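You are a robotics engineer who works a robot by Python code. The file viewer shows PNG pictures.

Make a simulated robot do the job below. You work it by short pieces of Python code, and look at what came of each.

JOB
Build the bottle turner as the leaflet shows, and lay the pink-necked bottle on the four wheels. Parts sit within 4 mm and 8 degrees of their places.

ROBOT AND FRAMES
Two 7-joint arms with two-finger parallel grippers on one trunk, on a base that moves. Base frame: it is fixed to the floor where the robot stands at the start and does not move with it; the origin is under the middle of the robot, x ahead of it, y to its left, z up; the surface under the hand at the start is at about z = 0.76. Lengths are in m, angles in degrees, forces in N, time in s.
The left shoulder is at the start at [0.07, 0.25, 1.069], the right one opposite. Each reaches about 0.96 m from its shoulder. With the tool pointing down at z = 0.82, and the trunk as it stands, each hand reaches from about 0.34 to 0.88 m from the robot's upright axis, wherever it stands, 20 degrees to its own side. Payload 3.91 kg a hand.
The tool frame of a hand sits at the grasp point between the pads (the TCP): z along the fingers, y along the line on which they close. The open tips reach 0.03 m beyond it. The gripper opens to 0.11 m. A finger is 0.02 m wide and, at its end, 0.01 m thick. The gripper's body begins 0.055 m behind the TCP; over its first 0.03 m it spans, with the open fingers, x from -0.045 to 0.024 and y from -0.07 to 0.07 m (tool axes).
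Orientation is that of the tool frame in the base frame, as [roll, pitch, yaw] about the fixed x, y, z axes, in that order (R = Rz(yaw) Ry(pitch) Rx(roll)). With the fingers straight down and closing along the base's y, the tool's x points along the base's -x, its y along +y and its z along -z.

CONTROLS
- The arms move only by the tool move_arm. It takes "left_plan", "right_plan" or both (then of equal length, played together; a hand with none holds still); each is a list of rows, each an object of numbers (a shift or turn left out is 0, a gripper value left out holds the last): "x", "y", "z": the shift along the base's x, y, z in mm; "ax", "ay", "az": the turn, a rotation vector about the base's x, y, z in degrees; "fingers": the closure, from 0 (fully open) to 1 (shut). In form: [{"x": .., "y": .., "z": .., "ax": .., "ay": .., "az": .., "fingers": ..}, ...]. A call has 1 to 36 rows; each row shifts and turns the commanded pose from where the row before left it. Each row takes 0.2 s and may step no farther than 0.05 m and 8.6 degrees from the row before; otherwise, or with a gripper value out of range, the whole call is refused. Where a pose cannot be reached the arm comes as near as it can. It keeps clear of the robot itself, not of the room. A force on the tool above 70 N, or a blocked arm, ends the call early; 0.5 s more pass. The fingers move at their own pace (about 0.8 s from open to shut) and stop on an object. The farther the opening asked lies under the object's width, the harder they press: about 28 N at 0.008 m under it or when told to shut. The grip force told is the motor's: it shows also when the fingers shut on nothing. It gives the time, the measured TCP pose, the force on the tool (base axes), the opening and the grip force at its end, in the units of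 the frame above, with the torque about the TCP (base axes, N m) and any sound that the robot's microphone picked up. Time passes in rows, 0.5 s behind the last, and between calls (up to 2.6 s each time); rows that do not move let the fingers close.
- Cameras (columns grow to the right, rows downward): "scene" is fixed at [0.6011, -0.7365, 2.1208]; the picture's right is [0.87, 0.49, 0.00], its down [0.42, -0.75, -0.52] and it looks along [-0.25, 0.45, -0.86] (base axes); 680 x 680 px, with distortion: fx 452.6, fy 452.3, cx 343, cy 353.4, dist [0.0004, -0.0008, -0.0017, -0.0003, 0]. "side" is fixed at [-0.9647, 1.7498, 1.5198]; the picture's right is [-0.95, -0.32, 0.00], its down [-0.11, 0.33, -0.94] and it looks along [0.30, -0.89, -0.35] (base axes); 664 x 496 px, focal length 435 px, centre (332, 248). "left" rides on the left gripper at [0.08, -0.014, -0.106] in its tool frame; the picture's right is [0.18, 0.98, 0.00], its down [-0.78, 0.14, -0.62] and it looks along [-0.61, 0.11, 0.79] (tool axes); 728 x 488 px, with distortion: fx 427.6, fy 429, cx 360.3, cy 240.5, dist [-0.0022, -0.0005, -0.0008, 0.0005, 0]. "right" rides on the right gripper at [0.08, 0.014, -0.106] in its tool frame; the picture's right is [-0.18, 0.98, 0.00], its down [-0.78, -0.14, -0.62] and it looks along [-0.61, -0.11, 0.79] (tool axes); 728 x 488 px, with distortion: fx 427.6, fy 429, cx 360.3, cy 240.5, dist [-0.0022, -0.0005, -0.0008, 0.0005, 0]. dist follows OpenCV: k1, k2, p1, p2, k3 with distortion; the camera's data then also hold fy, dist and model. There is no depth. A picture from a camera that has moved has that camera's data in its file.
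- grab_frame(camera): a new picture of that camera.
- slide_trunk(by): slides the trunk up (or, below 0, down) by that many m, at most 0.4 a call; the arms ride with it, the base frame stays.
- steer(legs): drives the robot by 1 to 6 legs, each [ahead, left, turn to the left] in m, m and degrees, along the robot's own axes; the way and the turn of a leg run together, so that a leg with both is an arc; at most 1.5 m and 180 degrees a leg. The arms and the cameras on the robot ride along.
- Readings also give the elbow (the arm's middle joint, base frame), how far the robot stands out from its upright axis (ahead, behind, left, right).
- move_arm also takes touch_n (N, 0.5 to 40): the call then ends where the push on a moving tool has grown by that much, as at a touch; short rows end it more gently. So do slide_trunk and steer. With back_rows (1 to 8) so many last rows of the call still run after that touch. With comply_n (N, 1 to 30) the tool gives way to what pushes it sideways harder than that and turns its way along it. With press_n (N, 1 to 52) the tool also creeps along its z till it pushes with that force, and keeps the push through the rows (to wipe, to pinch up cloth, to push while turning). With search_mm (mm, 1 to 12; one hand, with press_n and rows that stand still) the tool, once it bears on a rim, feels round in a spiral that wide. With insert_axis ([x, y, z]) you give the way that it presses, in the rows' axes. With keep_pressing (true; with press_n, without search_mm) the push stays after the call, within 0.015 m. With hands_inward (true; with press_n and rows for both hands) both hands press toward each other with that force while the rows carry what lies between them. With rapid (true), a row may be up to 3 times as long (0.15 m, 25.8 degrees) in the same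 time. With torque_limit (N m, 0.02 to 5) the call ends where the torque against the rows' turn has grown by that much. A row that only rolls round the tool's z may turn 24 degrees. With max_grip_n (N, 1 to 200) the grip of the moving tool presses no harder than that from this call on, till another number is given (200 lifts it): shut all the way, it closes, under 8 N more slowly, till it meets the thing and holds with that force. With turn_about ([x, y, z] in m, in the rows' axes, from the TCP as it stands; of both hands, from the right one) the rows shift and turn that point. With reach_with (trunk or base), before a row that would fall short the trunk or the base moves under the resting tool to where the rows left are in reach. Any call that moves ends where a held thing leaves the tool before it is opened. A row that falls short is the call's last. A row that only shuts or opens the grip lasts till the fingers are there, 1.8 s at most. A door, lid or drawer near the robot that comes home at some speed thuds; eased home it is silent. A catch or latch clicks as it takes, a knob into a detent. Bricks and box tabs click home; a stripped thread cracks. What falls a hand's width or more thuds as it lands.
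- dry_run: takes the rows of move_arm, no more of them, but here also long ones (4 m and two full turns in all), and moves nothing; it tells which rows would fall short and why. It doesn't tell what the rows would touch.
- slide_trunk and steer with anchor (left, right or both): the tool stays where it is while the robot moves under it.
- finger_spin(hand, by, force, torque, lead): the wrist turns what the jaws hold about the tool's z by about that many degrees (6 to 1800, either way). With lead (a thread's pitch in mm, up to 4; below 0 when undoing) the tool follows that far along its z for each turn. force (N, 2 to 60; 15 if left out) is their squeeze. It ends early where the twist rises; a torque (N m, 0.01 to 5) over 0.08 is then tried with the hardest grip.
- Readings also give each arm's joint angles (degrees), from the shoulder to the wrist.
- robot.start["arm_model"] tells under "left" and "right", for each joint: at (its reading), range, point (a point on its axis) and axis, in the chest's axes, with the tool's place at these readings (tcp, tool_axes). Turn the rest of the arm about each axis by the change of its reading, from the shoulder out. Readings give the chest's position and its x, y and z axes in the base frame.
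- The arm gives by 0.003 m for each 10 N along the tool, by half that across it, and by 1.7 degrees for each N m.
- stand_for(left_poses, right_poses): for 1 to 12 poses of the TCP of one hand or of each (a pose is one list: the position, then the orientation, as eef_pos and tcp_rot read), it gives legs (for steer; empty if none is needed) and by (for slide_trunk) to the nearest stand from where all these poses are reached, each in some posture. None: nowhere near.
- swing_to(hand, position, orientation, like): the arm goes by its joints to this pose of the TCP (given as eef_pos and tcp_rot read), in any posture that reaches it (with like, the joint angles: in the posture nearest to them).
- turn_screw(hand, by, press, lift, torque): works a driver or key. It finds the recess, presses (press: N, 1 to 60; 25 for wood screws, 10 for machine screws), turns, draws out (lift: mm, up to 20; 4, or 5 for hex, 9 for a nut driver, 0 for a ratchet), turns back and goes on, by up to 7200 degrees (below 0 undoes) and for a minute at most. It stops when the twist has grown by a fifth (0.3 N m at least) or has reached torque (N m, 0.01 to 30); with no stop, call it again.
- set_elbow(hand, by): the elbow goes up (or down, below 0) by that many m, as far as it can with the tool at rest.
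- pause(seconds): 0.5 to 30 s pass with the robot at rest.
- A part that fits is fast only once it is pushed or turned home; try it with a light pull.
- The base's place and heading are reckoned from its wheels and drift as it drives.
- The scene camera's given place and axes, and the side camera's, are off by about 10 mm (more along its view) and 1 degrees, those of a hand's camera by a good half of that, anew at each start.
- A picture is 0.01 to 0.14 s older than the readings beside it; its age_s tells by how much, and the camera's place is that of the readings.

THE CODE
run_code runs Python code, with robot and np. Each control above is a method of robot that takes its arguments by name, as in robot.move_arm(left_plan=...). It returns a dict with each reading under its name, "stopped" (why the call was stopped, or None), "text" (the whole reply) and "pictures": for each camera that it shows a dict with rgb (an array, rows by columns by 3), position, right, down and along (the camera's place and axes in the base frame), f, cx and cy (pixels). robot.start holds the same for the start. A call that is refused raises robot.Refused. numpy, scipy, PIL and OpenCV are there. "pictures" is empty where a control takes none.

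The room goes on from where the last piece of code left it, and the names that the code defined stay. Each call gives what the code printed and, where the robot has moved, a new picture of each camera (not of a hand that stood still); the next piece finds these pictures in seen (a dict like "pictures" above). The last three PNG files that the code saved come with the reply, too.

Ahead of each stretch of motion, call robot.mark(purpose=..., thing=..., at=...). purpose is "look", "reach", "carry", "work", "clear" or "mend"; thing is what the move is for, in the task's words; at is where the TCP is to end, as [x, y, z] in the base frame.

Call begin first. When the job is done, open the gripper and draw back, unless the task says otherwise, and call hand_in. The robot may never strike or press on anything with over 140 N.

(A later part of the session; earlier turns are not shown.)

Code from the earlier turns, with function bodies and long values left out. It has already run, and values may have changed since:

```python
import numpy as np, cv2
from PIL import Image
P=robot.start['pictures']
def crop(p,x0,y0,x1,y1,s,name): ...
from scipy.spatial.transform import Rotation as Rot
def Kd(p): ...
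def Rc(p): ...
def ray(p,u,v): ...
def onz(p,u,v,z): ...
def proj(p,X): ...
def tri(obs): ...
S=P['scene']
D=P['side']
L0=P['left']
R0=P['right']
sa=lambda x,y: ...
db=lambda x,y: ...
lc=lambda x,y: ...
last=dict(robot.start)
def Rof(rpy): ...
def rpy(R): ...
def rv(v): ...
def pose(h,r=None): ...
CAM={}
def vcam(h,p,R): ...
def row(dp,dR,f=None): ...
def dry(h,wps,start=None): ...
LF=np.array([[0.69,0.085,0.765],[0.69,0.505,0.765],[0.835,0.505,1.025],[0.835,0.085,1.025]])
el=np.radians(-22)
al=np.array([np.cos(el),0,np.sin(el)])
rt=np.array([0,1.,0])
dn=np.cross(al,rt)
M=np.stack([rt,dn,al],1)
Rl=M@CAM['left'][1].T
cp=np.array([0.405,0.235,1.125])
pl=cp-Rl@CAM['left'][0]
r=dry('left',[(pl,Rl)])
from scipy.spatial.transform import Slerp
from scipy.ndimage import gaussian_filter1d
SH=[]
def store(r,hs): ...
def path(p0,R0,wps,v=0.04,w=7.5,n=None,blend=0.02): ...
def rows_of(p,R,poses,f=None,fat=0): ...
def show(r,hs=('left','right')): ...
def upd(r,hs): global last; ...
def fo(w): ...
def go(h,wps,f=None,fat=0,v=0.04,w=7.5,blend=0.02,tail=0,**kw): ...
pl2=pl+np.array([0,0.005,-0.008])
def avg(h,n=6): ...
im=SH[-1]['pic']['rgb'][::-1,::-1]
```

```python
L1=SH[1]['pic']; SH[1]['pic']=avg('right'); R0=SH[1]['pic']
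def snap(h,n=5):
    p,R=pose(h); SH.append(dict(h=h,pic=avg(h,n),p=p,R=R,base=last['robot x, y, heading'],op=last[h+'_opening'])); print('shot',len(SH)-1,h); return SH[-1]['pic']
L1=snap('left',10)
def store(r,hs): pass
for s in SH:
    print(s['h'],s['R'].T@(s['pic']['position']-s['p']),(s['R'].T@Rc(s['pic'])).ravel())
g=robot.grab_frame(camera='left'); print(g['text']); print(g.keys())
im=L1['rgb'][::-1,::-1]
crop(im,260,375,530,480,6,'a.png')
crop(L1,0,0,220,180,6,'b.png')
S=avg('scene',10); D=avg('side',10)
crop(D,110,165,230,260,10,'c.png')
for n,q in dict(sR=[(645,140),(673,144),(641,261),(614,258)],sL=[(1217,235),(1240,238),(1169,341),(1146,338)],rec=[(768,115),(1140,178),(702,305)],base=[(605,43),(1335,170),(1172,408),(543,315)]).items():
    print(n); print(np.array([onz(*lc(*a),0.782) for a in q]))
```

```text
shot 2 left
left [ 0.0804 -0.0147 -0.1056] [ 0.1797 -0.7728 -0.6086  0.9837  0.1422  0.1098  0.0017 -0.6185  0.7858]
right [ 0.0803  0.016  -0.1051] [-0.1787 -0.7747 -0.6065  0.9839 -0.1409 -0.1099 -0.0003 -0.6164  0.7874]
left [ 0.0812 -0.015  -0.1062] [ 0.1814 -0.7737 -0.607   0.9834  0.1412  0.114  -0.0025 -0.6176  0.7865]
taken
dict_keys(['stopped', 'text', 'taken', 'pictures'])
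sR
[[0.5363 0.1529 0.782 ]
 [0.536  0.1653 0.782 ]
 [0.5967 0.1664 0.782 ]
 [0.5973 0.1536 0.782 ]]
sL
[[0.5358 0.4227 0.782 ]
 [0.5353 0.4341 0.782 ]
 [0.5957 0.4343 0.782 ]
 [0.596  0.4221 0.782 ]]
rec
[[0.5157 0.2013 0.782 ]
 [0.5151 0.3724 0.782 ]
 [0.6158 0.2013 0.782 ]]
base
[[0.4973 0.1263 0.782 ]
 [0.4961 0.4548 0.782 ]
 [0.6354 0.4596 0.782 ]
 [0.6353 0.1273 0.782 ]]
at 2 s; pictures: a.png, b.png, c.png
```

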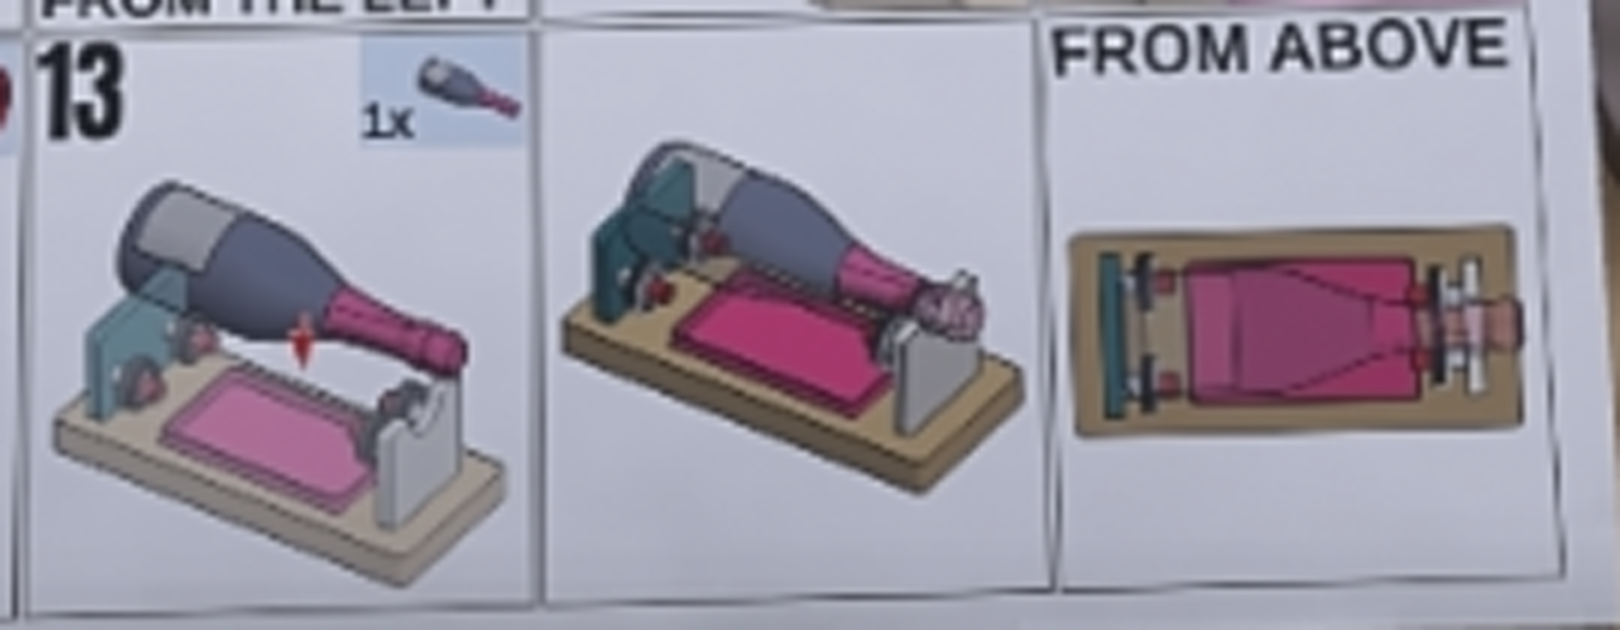

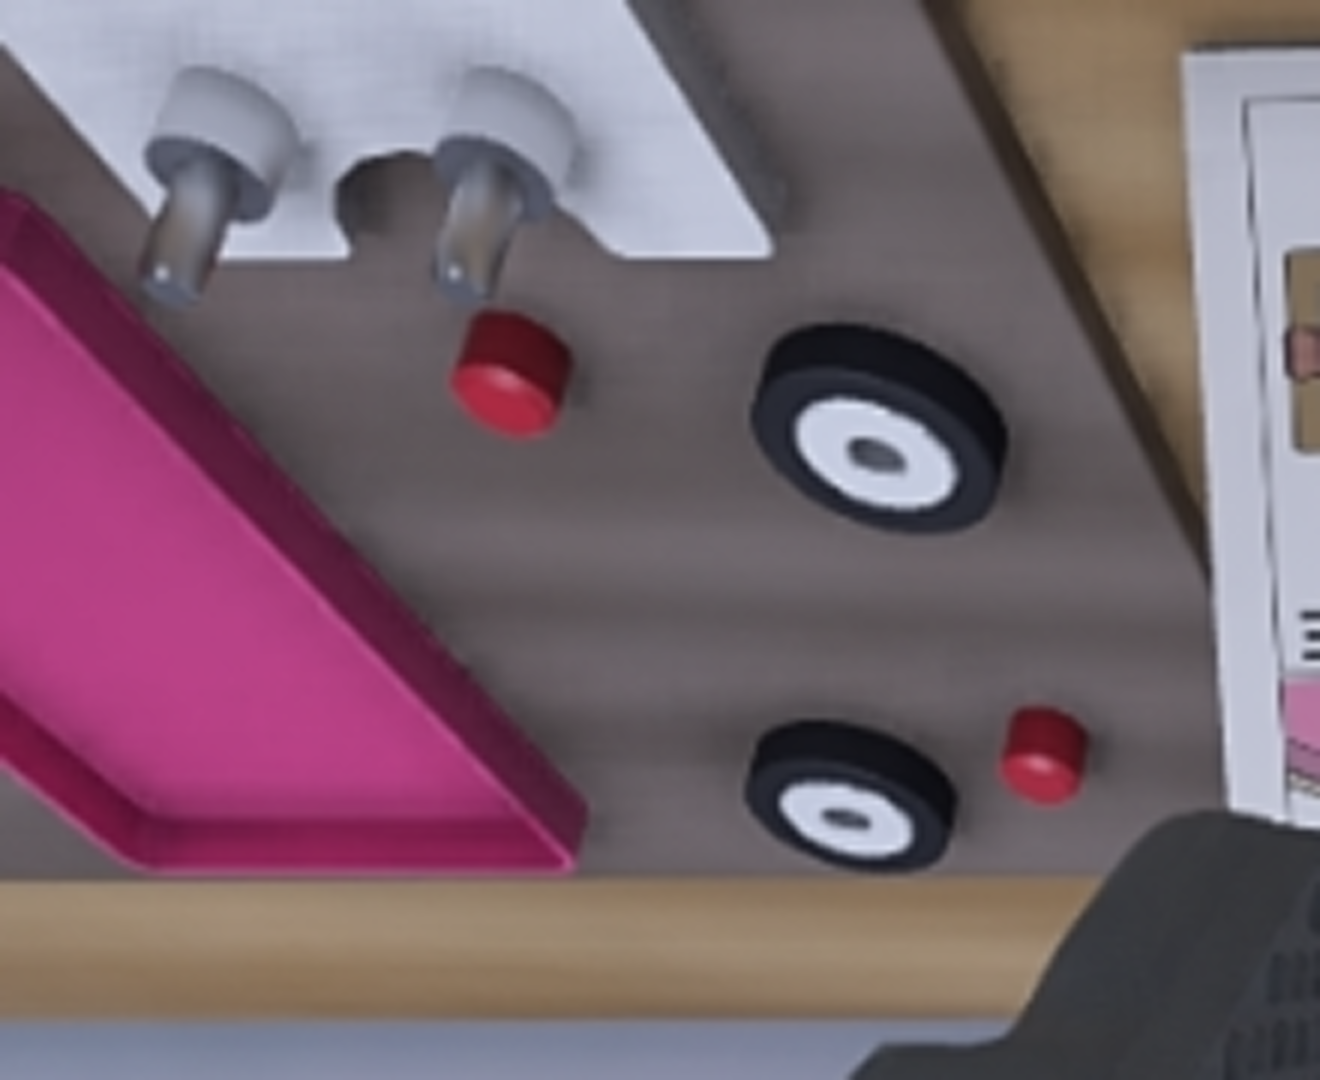

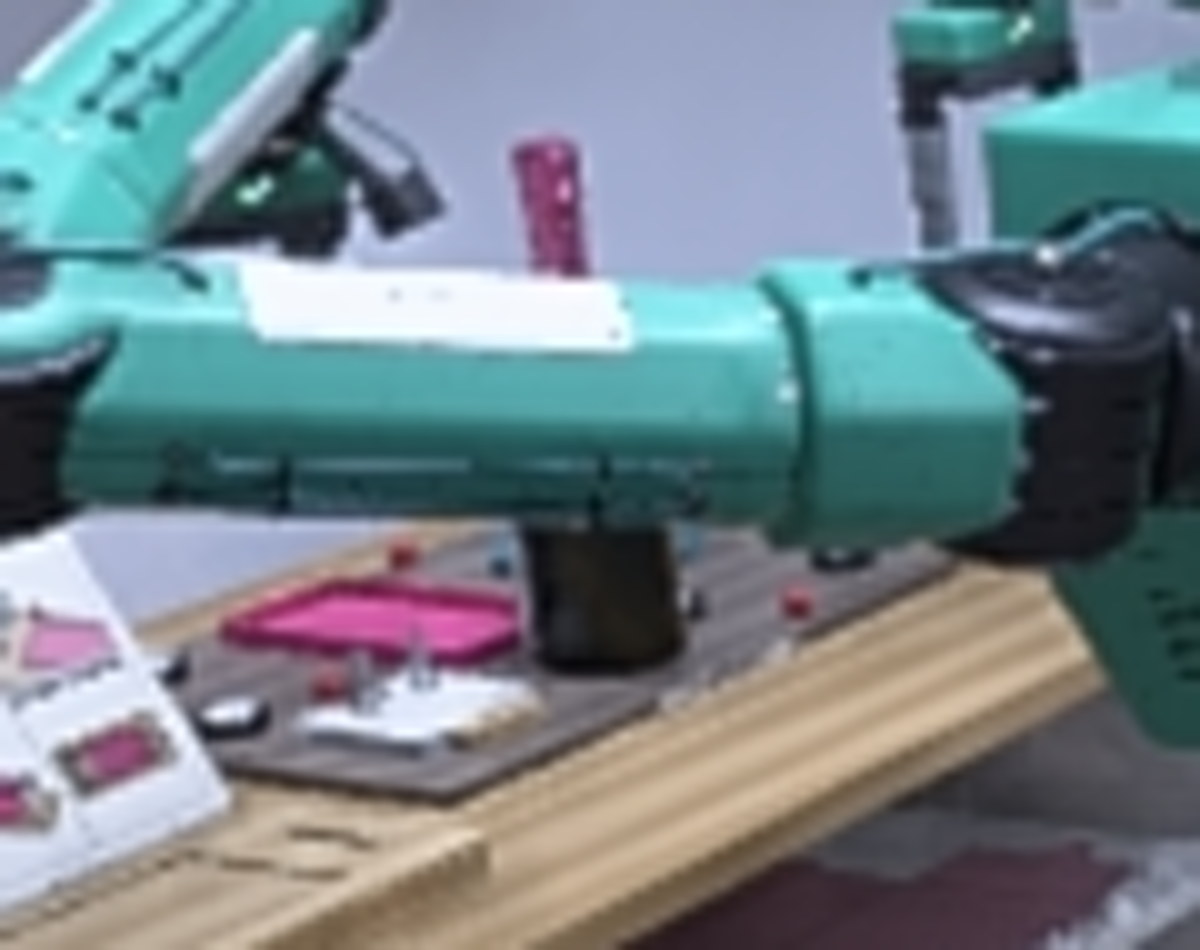

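```python
def grid(p,x0,y0,x1,y1,s,name,step=10,pts=None,lines=None,gamma=1.0):
    im=p['rgb'] if isinstance(p,dict) else p
    c=cv2.resize(np.ascontiguousarray(im[y0:y1,x0:x1]),None,fx=s,fy=s,interpolation=cv2.INTER_CUBIC)
    if gamma!=1: c=(255*(c/255.)**gamma).astype(np.uint8)
    f=lambda u,v:(int(round((u-x0+.5)*s-.5)),int(round((v-y0+.5)*s-.5)))
    if step:
        for u in range(-(-x0//step)*step,x1,step):
            cv2.putText(c,str(u),(f(u,0)[0]-12,12),0,0.4,(255,255,0),1)
            for v in range(-(-y0//step)*step,y1,step): cv2.circle(c,f(u,v),1,(255,255,0),-1)
        for v in range(-(-y0//step)*step,y1,step): cv2.putText(c,str(v),(0,f(0,v)[1]+4),0,0.4,(255,255,0),1)
    if pts is not None:
        for u,v in pts: cv2.drawMarker(c,f(u,v),(0,255,0),cv2.MARKER_CROSS,12,1)
    if lines is not None:
        for l in lines: cv2.polylines(c,[np.array([f(u,v) for u,v in np.clip(l,-3000,3000)],np.int32)],False,(0,255,0),1,cv2.LINE_AA)
    Image.fromarray(c).save(name)
def px(x0,y0,s): return lambda x,y:(x0+(x+.5)/s-.5,y0+(y+.5)/s-.5)
s7=px(420,380,7); d10=px(110,165,10); r3=px(290,100,3); l6=px(0,0,6)
print('teal scene');print(np.array([onz(S,*s7(*a),0.782) for a in [(222,882),(500,868),(545,1076),(252,1092),(287,833),(430,829)]]))
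print('teal right');print(np.array([onz(R0,*r3(*a),0.782) for a in [(350,522),(522,680),(193,622),(435,543),(520,625),(396,563),(485,648)]]))
print('white L0');print(np.array([onz(*lc(*a),0.782) for a in [(317,270),(305,408),(108,378),(278,235),(277,264)]]))
print('cap4',onz(D,*d10(402,553),0.778),'capR',onz(D,*d10(797,600),0.778),'cap',onz(D,*d10(328,680),0.778))
print('bottle top',tri([(S,*s7(357,175)),(D,*d10(545,145))]))
print('wheel',tri([(L1,*l6(876,455)),lc(292,465)]))
print('cap',tri([(L1,*l6(505,398)),lc(184,432)]))
print('leaflet',tri([(L1,*l6(1183,55)),lc(447,370)]))
print('pin1',tri([(L1,*l6(168,283)),lc(149,389)]),tri([(L1,*l6(463,280)),lc(241,402)]))
print('tray L1',[onz(L1,*l6(*a),0.784) for a in [(575,872),(135,872),(0,265)]])
print('tray R',[onz(R0,*r3(*a),0.784) for a in [(693,457),(677,690)]])
print('w4',onz(L1,*l6(846,819),0.781),'c3',onz(L1,*l6(1042,778),0.783))
print('shelf',tri([(S,645,141),(D,-100,136)]), [onz(S,450,680,z) for z in (1.3,1.35,1.4)],[onz(D,0,133,z) for z in (1.3,1.35,1.4)],[onz(D,229,113,z) for z in (1.3,1.35,1.4)])
grid(R0,335,255,480,350,10,'a.png')
grid(L0,180,175,320,305,9,'b.png')
```

```text
teal scene
[[ 0.7275 -0.3236  0.782 ]
 [ 0.8255 -0.2628  0.782 ]
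 [ 0.8686 -0.3314  0.782 ]
 [ 0.7688 -0.3937  0.782 ]
 [ 0.7436 -0.2921  0.782 ]
 [ 0.7948 -0.2618  0.782 ]]
teal right
[[ 0.7246 -0.3296  0.782 ]
 [ 0.823  -0.2708  0.782 ]
 [ 0.7658 -0.3958  0.782 ]
 [ 0.7406 -0.2999  0.782 ]
 [ 0.7903 -0.2705  0.782 ]
 [ 0.7482 -0.315   0.782 ]
 [ 0.8011 -0.2846  0.782 ]]
white L0
[[ 0.6288  0.018   0.782 ]
 [ 0.7158  0.0171  0.782 ]
 [ 0.7136 -0.0823  0.782 ]
 [ 0.6128 -0.0007  0.782 ]
 [ 0.6288 -0.0006  0.782 ]]
cap4 [ 0.8707 -0.2707  0.778 ] capR [ 0.5884 -0.2655  0.778 ] cap [ 0.7403 -0.0578  0.778 ]
bottle top (array([ 0.6422, -0.1573,  1.0621]), [0.0085, 0.0085])
wheel (array([0.7611, 0.012 , 0.7794]), [0.0003, 0.0003])
cap (array([ 0.7461, -0.0454,  0.7805]), [0.0003, 0.0003])
leaflet (array([0.6959, 0.0873, 0.76  ]), [0.0004, 0.0004])
pin1 (array([ 0.6878, -0.0521,  0.8153]), [0.0006, 0.0006]) (array([ 0.6891, -0.0096,  0.8139]), [0.0003, 0.0003])
tray L1 [array([ 0.8813, -0.1096,  0.784 ]), array([ 0.8806, -0.207 ,  0.784 ]), array([ 0.7142, -0.1073,  0.784 ])]
tray R [array([ 0.7138, -0.2088,  0.784 ]), array([ 0.8381, -0.2093,  0.784 ])]
w4 [ 0.8665 -0.043   0.781 ] c3 [0.8499 0.0066 0.783 ]
shelf (array([0.7986, 0.812 , 1.3323]), [0.0489, 0.0489]) [array([ 0.7722, -0.7187,  1.3   ]), array([ 0.7618, -0.7198,  1.35  ]), array([ 0.7514, -0.7208,  1.4   ])] [array([1.4074, 0.1032, 1.3   ]), array([0.8678, 0.4778, 1.35  ]), array([0.3282, 0.8523, 1.4   ])] [array([ 1.2947, -1.9438,  1.3   ]), array([ 0.7807, -1.1035,  1.35  ]), array([ 0.2668, -0.2633,  1.4   ])]
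at 2 s; pictures: a.png, b.png
```

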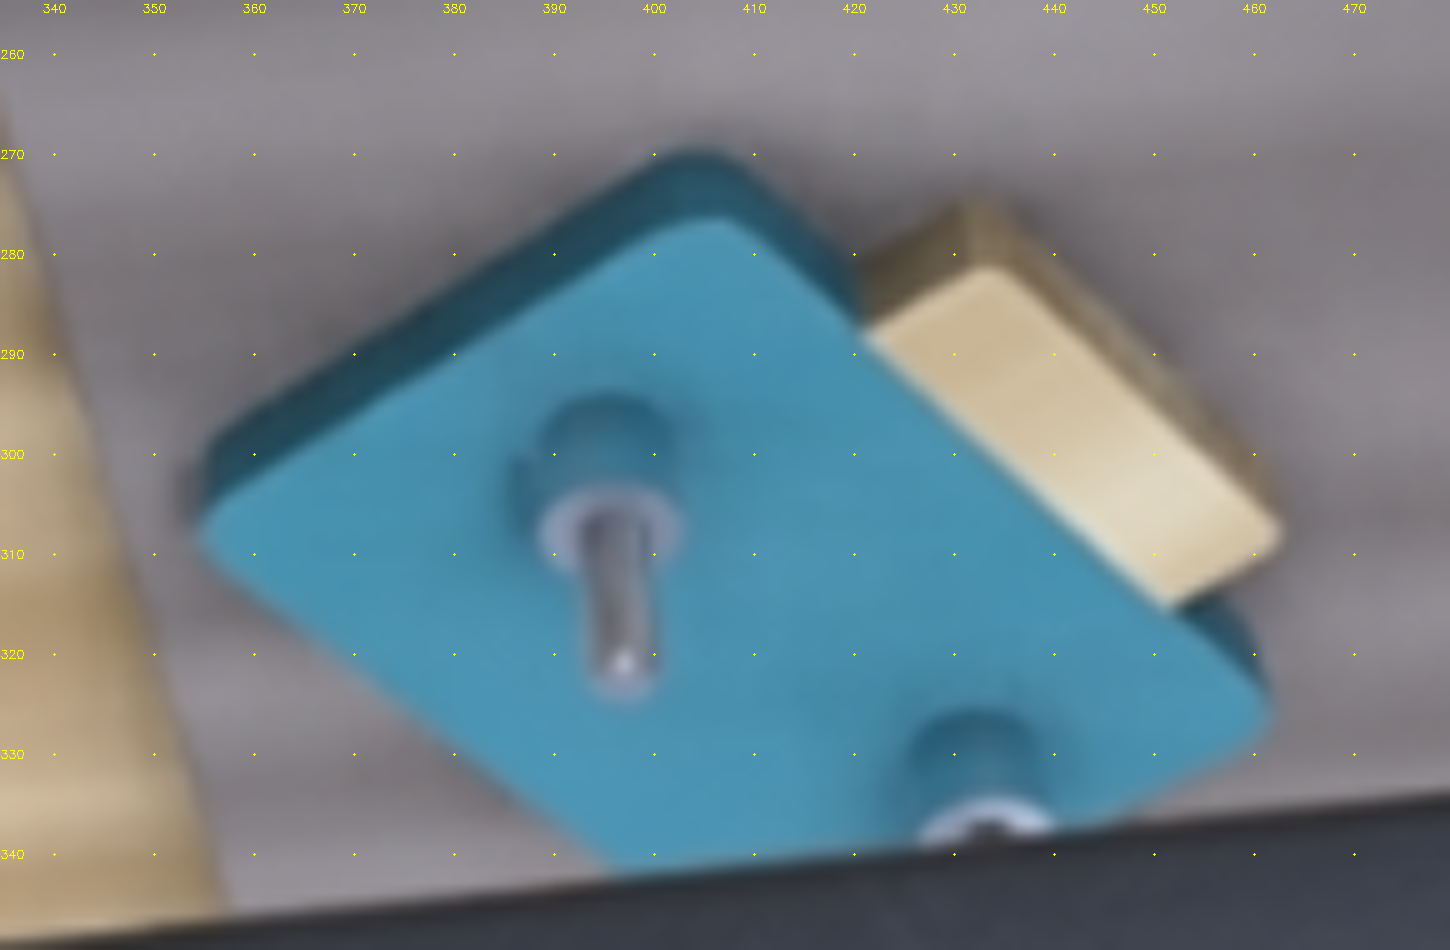

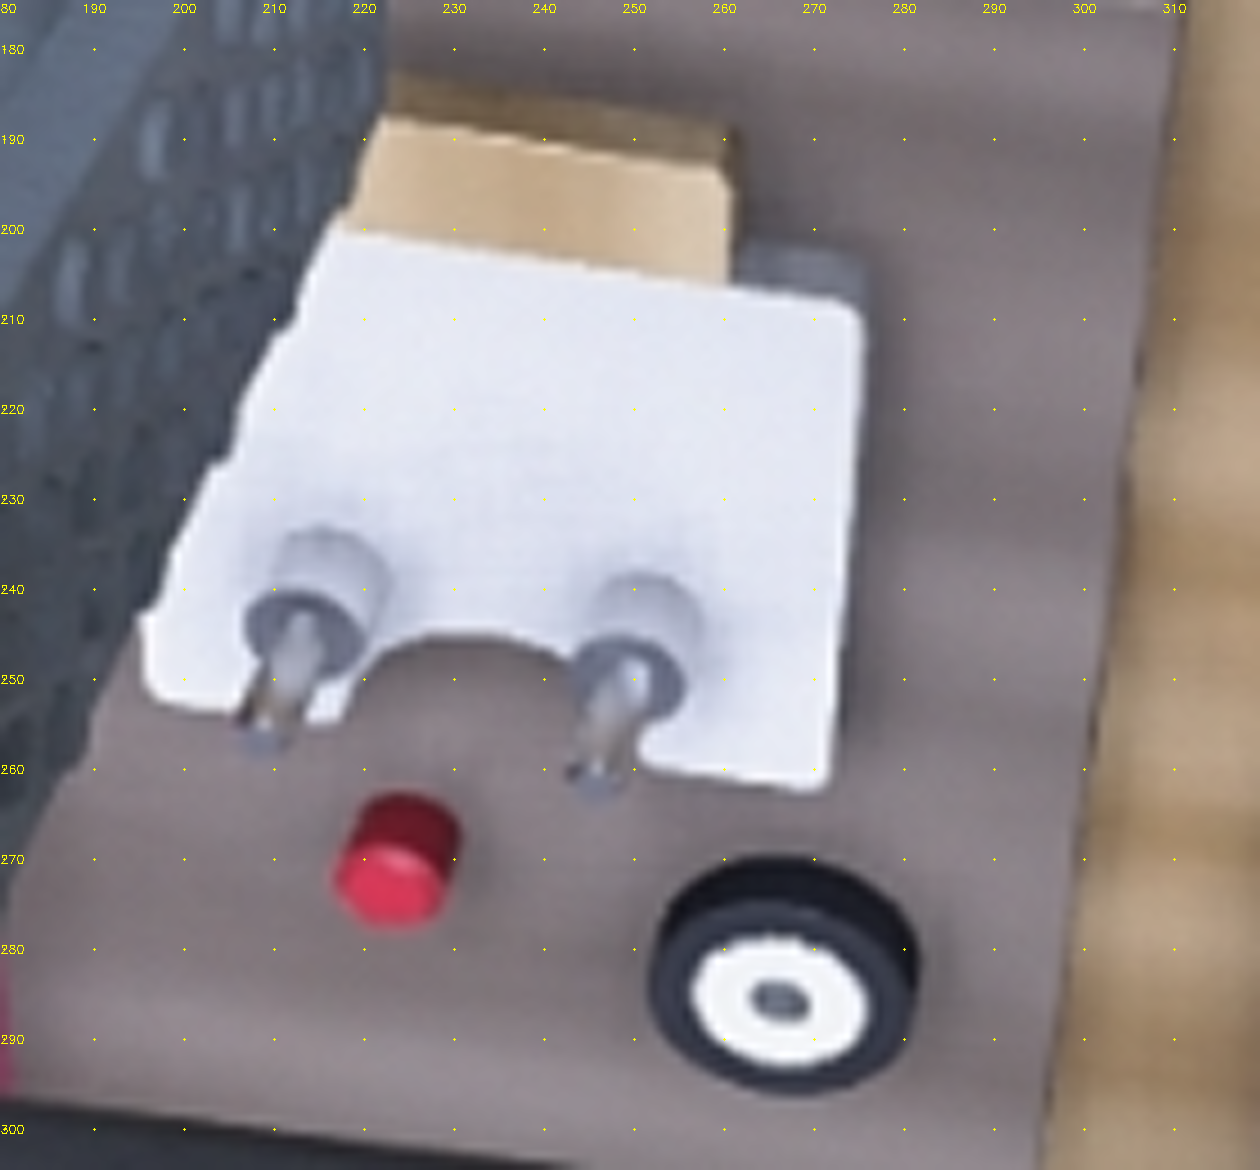

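```python
def tcam(h,C=None):
    C=C or CAM[h]; c=dict(P[h]); c['position']=C[0]; c['right'],c['down'],c['along']=C[1].T; return c
def fingerlines(h,op=0.11,C=None):
    c=tcam(h,C); out=[]
    for s in(-1,1):
        out.append(proj(c,[[0.01,s*op/2,-0.055],[0.01,s*op/2,0.03],[-0.01,s*op/2,0.03],[-0.01,s*op/2,-0.055]]))
    return out
grid(L0,20,120,300,400,4.5,'a.png',20,lines=fingerlines('left'))
grid(L0,480,170,728,420,5,'b.png',20,lines=fingerlines('left'))
grid(R0,0,120,728,460,2.2,'c.png',40,lines=fingerlines('right'))
for i in range(3):
    g=robot.grab_frame(camera='left')['pictures']['left']; print(g['position'],g['right'],g['down'],g['along'])
print(L1['position'],vcam('left',pl2,Rl)['position'],vcam('left',pl2,Rl)['along'])
```

```text
[0.4029 0.2408 1.1187] [-0.001   1.      0.0056] [ 0.3791 -0.0049  0.9253] [ 0.9253  0.003  -0.3791]
[0.4029 0.2408 1.1187] [-0.001   1.      0.0056] [ 0.3791 -0.0049  0.9253] [ 0.9253  0.003  -0.3791]
[0.4029 0.2408 1.1187] [-0.001   1.      0.0056] [ 0.3791 -0.0049  0.9253] [ 0.9253  0.003  -0.3791]
[0.4029 0.2408 1.1187] [0.405 0.24  1.117] [ 0.9272  0.     -0.3746]
at 2 s; pictures: a.png, b.png, c.png
```

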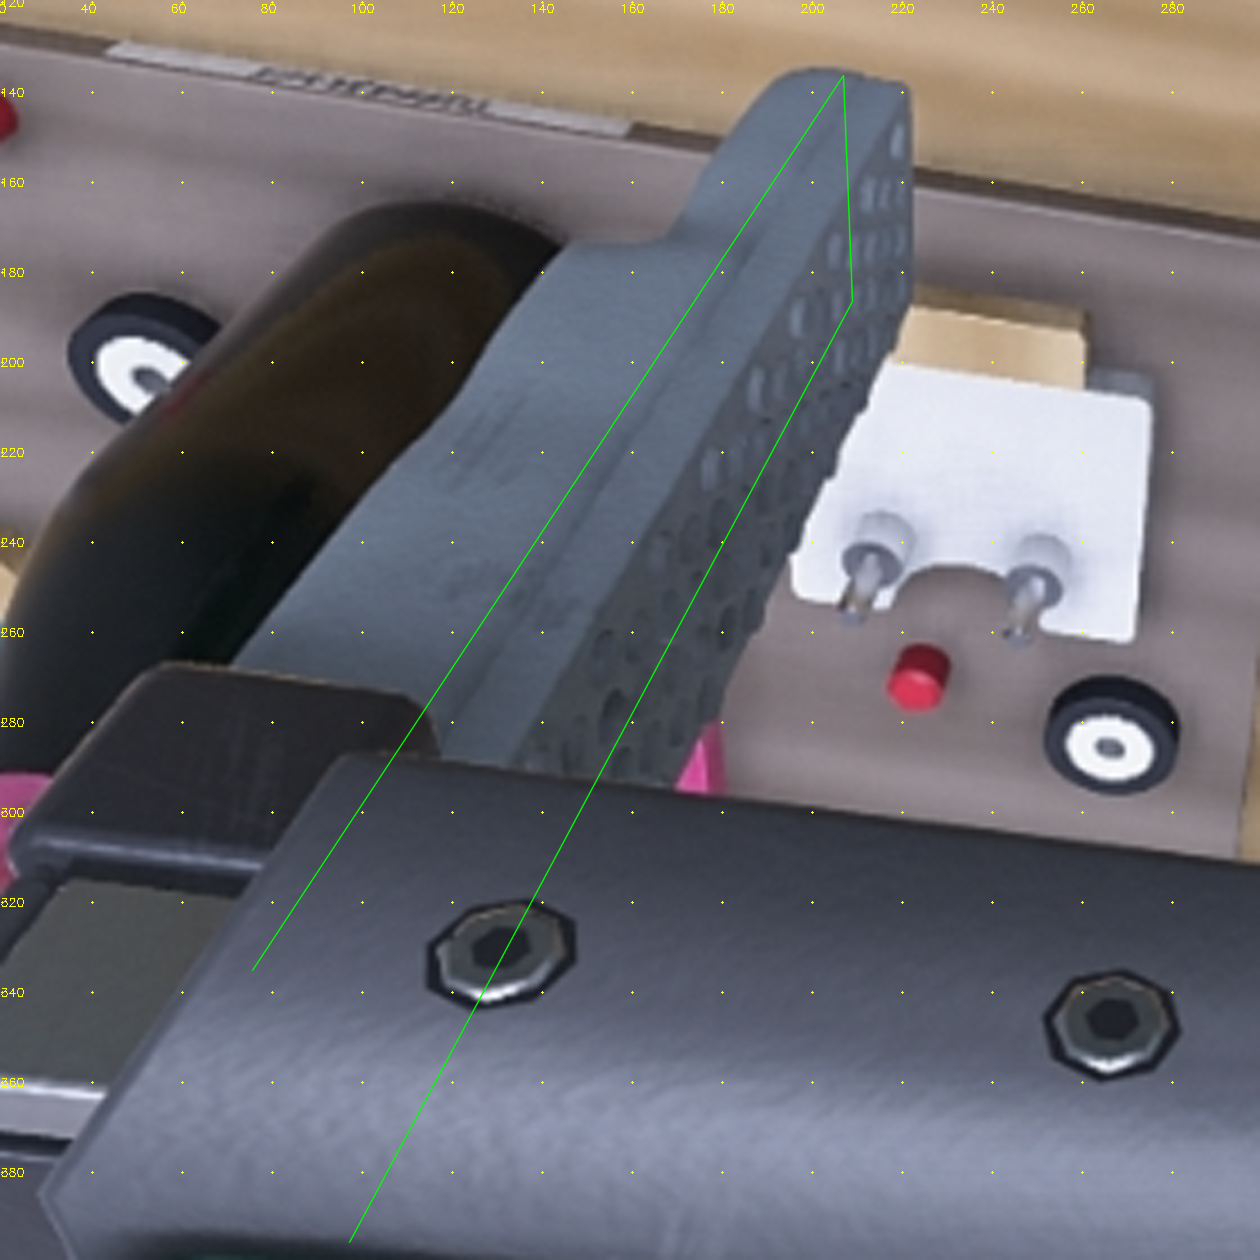

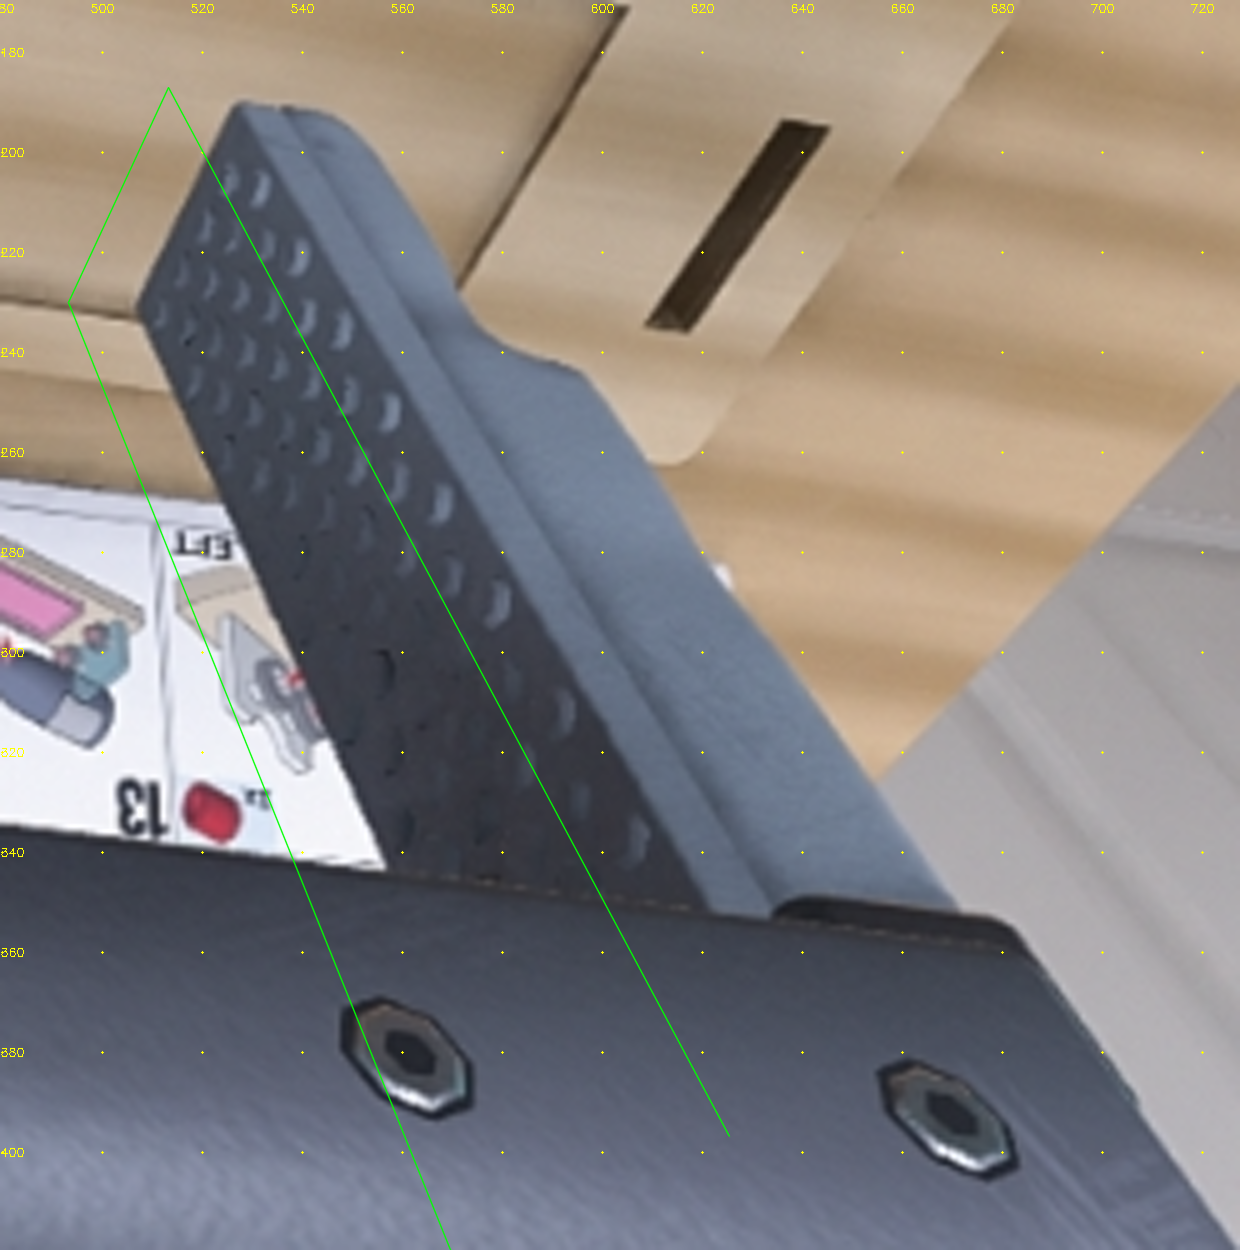

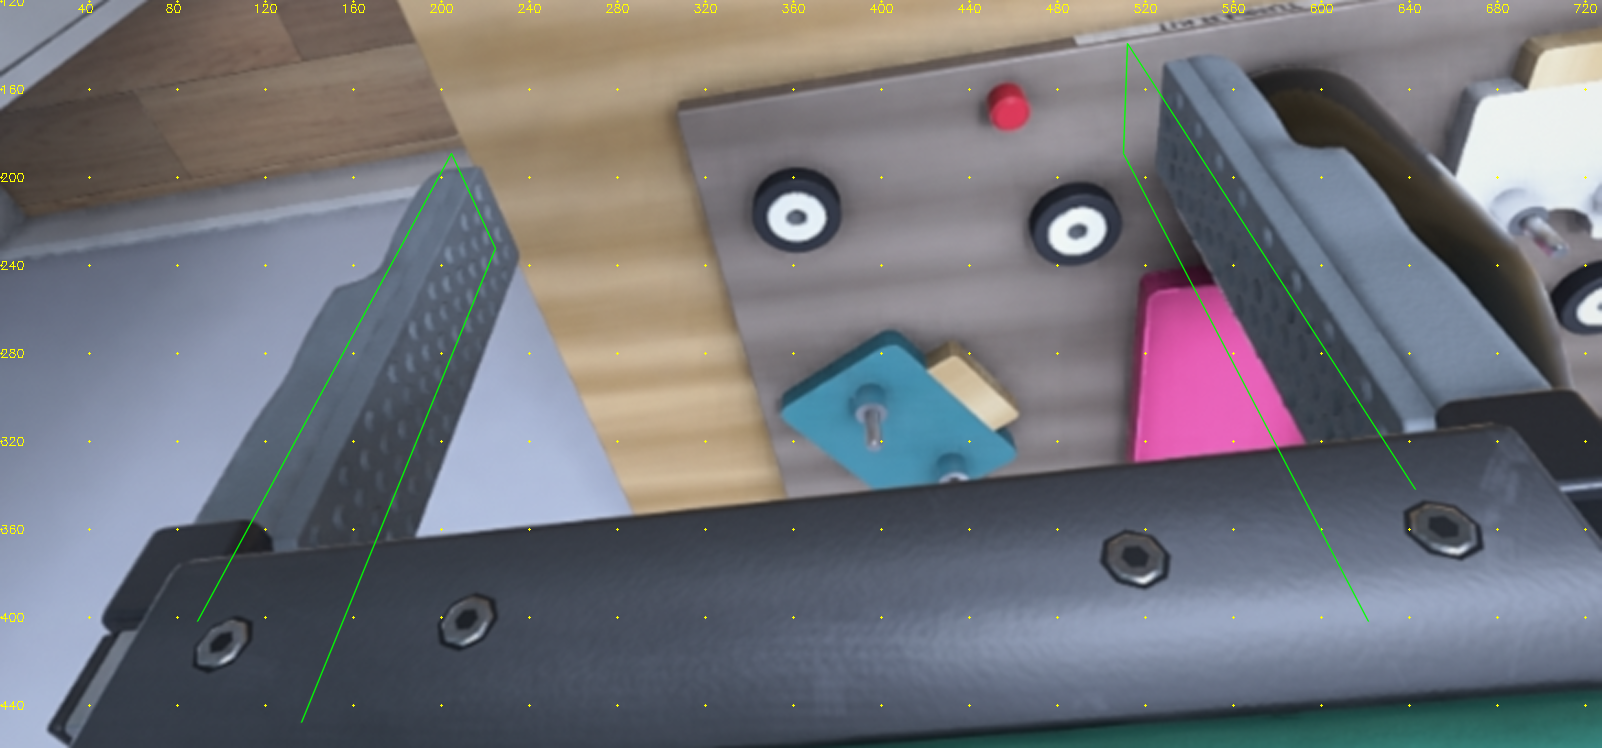

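```python
from scipy.ndimage import map_coordinates
from scipy.optimize import least_squares
def edge_pts(im,pts,nrm,half=3.0,sig=0.6):
    """sub-pixel colour edge along normals; returns pts, strength"""
    im=im.astype(np.float32); t=np.arange(-half-2,half+2.01,0.2); out=[];st=[]
    for p,n in zip(pts,nrm):
        q=p[None]+t[:,None]*n[None]
        v=np.stack([map_coordinates(im[...,k],[q[:,1],q[:,0]],order=1,mode='nearest') for k in range(im.shape[2])],1)
        g=np.linalg.norm(gaussian_filter1d(v,sig/0.2,axis=0,order=1),axis=1)/0.2
        g[np.abs(t)>half]=0; i=np.argmax(g); d=0
        if 0<i<len(t)-1 and g[i-1]>0 and g[i+1]>0: d=0.5*(g[i-1]-g[i+1])/(g[i-1]-2*g[i]+g[i+1]-1e-9); s=g[i]
        else: s=0
        out.append(p+(t[i]+0.2*d)*n); st.append(s)
    return np.array(out),np.array(st)
def fitline(p,a,b,half=3,n=30,m=0.08):
    im=p['rgb']; a=np.array(a,float);b=np.array(b,float); d=(b-a)/np.linalg.norm(b-a); nn=np.array([-d[1],d[0]])
    t=np.linspace(m,1-m,n); q,s=edge_pts(im,a+t[:,None]*(b-a),[nn]*n,half)
    off=(q-a)@nn; ok=s>0.3*np.median(s)
    r=least_squares(lambda c:(c[0]+c[1]*t-off)[ok],[np.median(off),0],loss='cauchy',f_scale=0.3); c=r.x
    return a+c[0]*nn,b+(c[0]+c[1])*nn,float(np.median(np.abs(r.fun)))
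def isect(l1,l2):
    A=np.stack([l1[1]-l1[0],l2[0]-l2[1]],1); t=np.linalg.solve(A,l2[0]-l1[0]); return l1[0]+t[0]*(l1[1]-l1[0])
def darkc(p,u,v,r=8):
    g=p['rgb'].astype(float).mean(2); s=6
    x0,y0=int(u)-r-2,int(v)-r-2; c=cv2.resize(g[y0:y0+2*r+5,x0:x0+2*r+5],None,fx=s,fy=s,interpolation=cv2.INTER_CUBIC)
    yy,xx=np.mgrid[:c.shape[0],:c.shape[1]]; X=x0+(xx+.5)/s-.5;Y=y0+(yy+.5)/s-.5; d=np.hypot(X-u,Y-v)
    th=(np.median(c[d<2])+np.percentile(c[(d<r)&(d>r-2.5)],50))/2
    n,lab=cv2.connectedComponents((c<th).astype(np.uint8)); m=lab==lab.flat[np.argmin(d)]
    return np.array([X[m].mean(),Y[m].mean()]),m.sum()/s/s
G={}
ini={'left':dict(nm=[(221.5,137.8),(132,290)],fm=[(222.3,186),(169.5,295)],tm=[(222,140),(222.3,183)],np=[(527,189.5),(621.5,351)],fp=[(506.3,230.5),(557,343.5)],tp=[(526.3,190),(506.3,230.5)],em=[(212,136.3),(221,137.8)],ep=[(527.5,189.6),(536,191)],body=[(170,295.5),(555,343.4)],scr=[(130.8,330.5),(266.6,346),(561.4,380.4),(670,392.5)]),
'right':dict(nm=[(218,195.5),(134,368)],fm=[(235.5,237),(187.5,363)],tm=[(218.5,196),(235.5,237)],np=[(528,148),(638,314)],fp=[(524.5,195),(592.5,320)],tp=[(528,149),(524.5,194)],em=[(209,196.6),(218,195.3)],ep=[(529,147.8),(539,146)],body=[(190,363.5),(590,321.5)],scr=[(100.3,411.5),(211.6,401.5),(515.4,372.5),(655.2,359)])}
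for h,p in(('left',L0),('right',R0)):
    G[h]={k:fitline(p,*v,half=2.5) for k,v in ini[h].items() if k!='scr'}
    G[h]['scr']=[darkc(p,*q) for q in ini[h]['scr']]
    for k,v in G[h].items(): print(h,k,v)
ls=lambda h:[np.array(v[:2]) for k,v in G[h].items() if k!='scr']
grid(R0,60,180,280,430,5,'a.png',20,lines=ls('right'),pts=[q[0] for q in G['right']['scr']])
grid(R0,490,130,728,400,5,'b.png',20,lines=ls('right'),pts=[q[0] for q in G['right']['scr']])
grid(L0,100,120,700,420,2.6,'c.png',0,lines=ls('left'),pts=[q[0] for q in G['left']['scr']])
```

```text
left nm (array([221.916 , 138.0446]), array([131.9057, 289.9445]), 0.11373198523606895)
left fm (array([222.696 , 186.1918]), array([169.6818, 295.0881]), 0.20176408746117194)
left tm (array([222.2296, 139.9984]), array([222.6297, 182.9977]), 0.03739841745777864)
left np (array([526.8413, 189.5929]), array([621.7074, 350.8787]), 0.07172785928663944)
left fp (array([506.2578, 230.5189]), array([557.0888, 343.4602]), 0.07463691715139514)
left tp (array([526.2436, 189.9721]), array([506.4133, 230.556 ]), 0.046122703575550345)
left em (array([211.9858, 136.3851]), array([220.9835, 137.899 ]), 0.10715977600734372)
left ep (array([527.4872, 189.6777]), array([536.0016, 190.9904]), 0.07736321664614083)
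left body (array([170.0642, 294.9842]), array([554.9799, 343.5619]), 0.12161455359098008)
left scr [(array([130.866 , 330.1826]), np.float64(94.3611111111111)), (array([266.7931, 346.0608]), np.float64(84.58333333333333)), (array([561.6421, 380.0982]), np.float64(67.05555555555556)), (array([669.8952, 392.387 ]), np.float64(60.666666666666664))]
right nm (array([218.0471, 195.5229]), array([133.3301, 367.6738]), 0.10927457696021903)
right fm (array([235.6363, 237.0519]), array([188.3211, 363.3128]), 0.05646585650526953)
right tm (array([218.4889, 196.0046]), array([236.5901, 236.548 ]), 0.04470329942222692)
right np (array([528.8153, 147.4597]), array([638.9281, 313.385 ]), 0.07374873073467625)
right fp (array([522.9544, 195.8408]), array([593.0038, 319.7259]), 0.27389161817331353)
right tp (array([528.382 , 149.0297]), array([524.6942, 194.0151]), 0.10128505867377356)
right em (array([208.8891, 195.8324]), array([217.9623, 195.0393]), 0.03880307984202491)
right ep (array([529.0217, 147.9208]), array([538.9639, 145.7994]), 0.14431959450025547)
right body (array([190.0486, 363.9629]), array([590.043, 321.91 ]), 0.055162071500675675)
right scr [(array([100.0739, 411.4947]), np.float64(65.58333333333333)), (array([211.6241, 401.0556]), np.float64(71.05555555555556)), (array([515.5389, 372.5099]), np.float64(91.97222222222223)), (array([655.6401, 359.0474]), np.float64(101.41666666666667))]
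at 2 s; pictures: a.png, b.png, c.png
```

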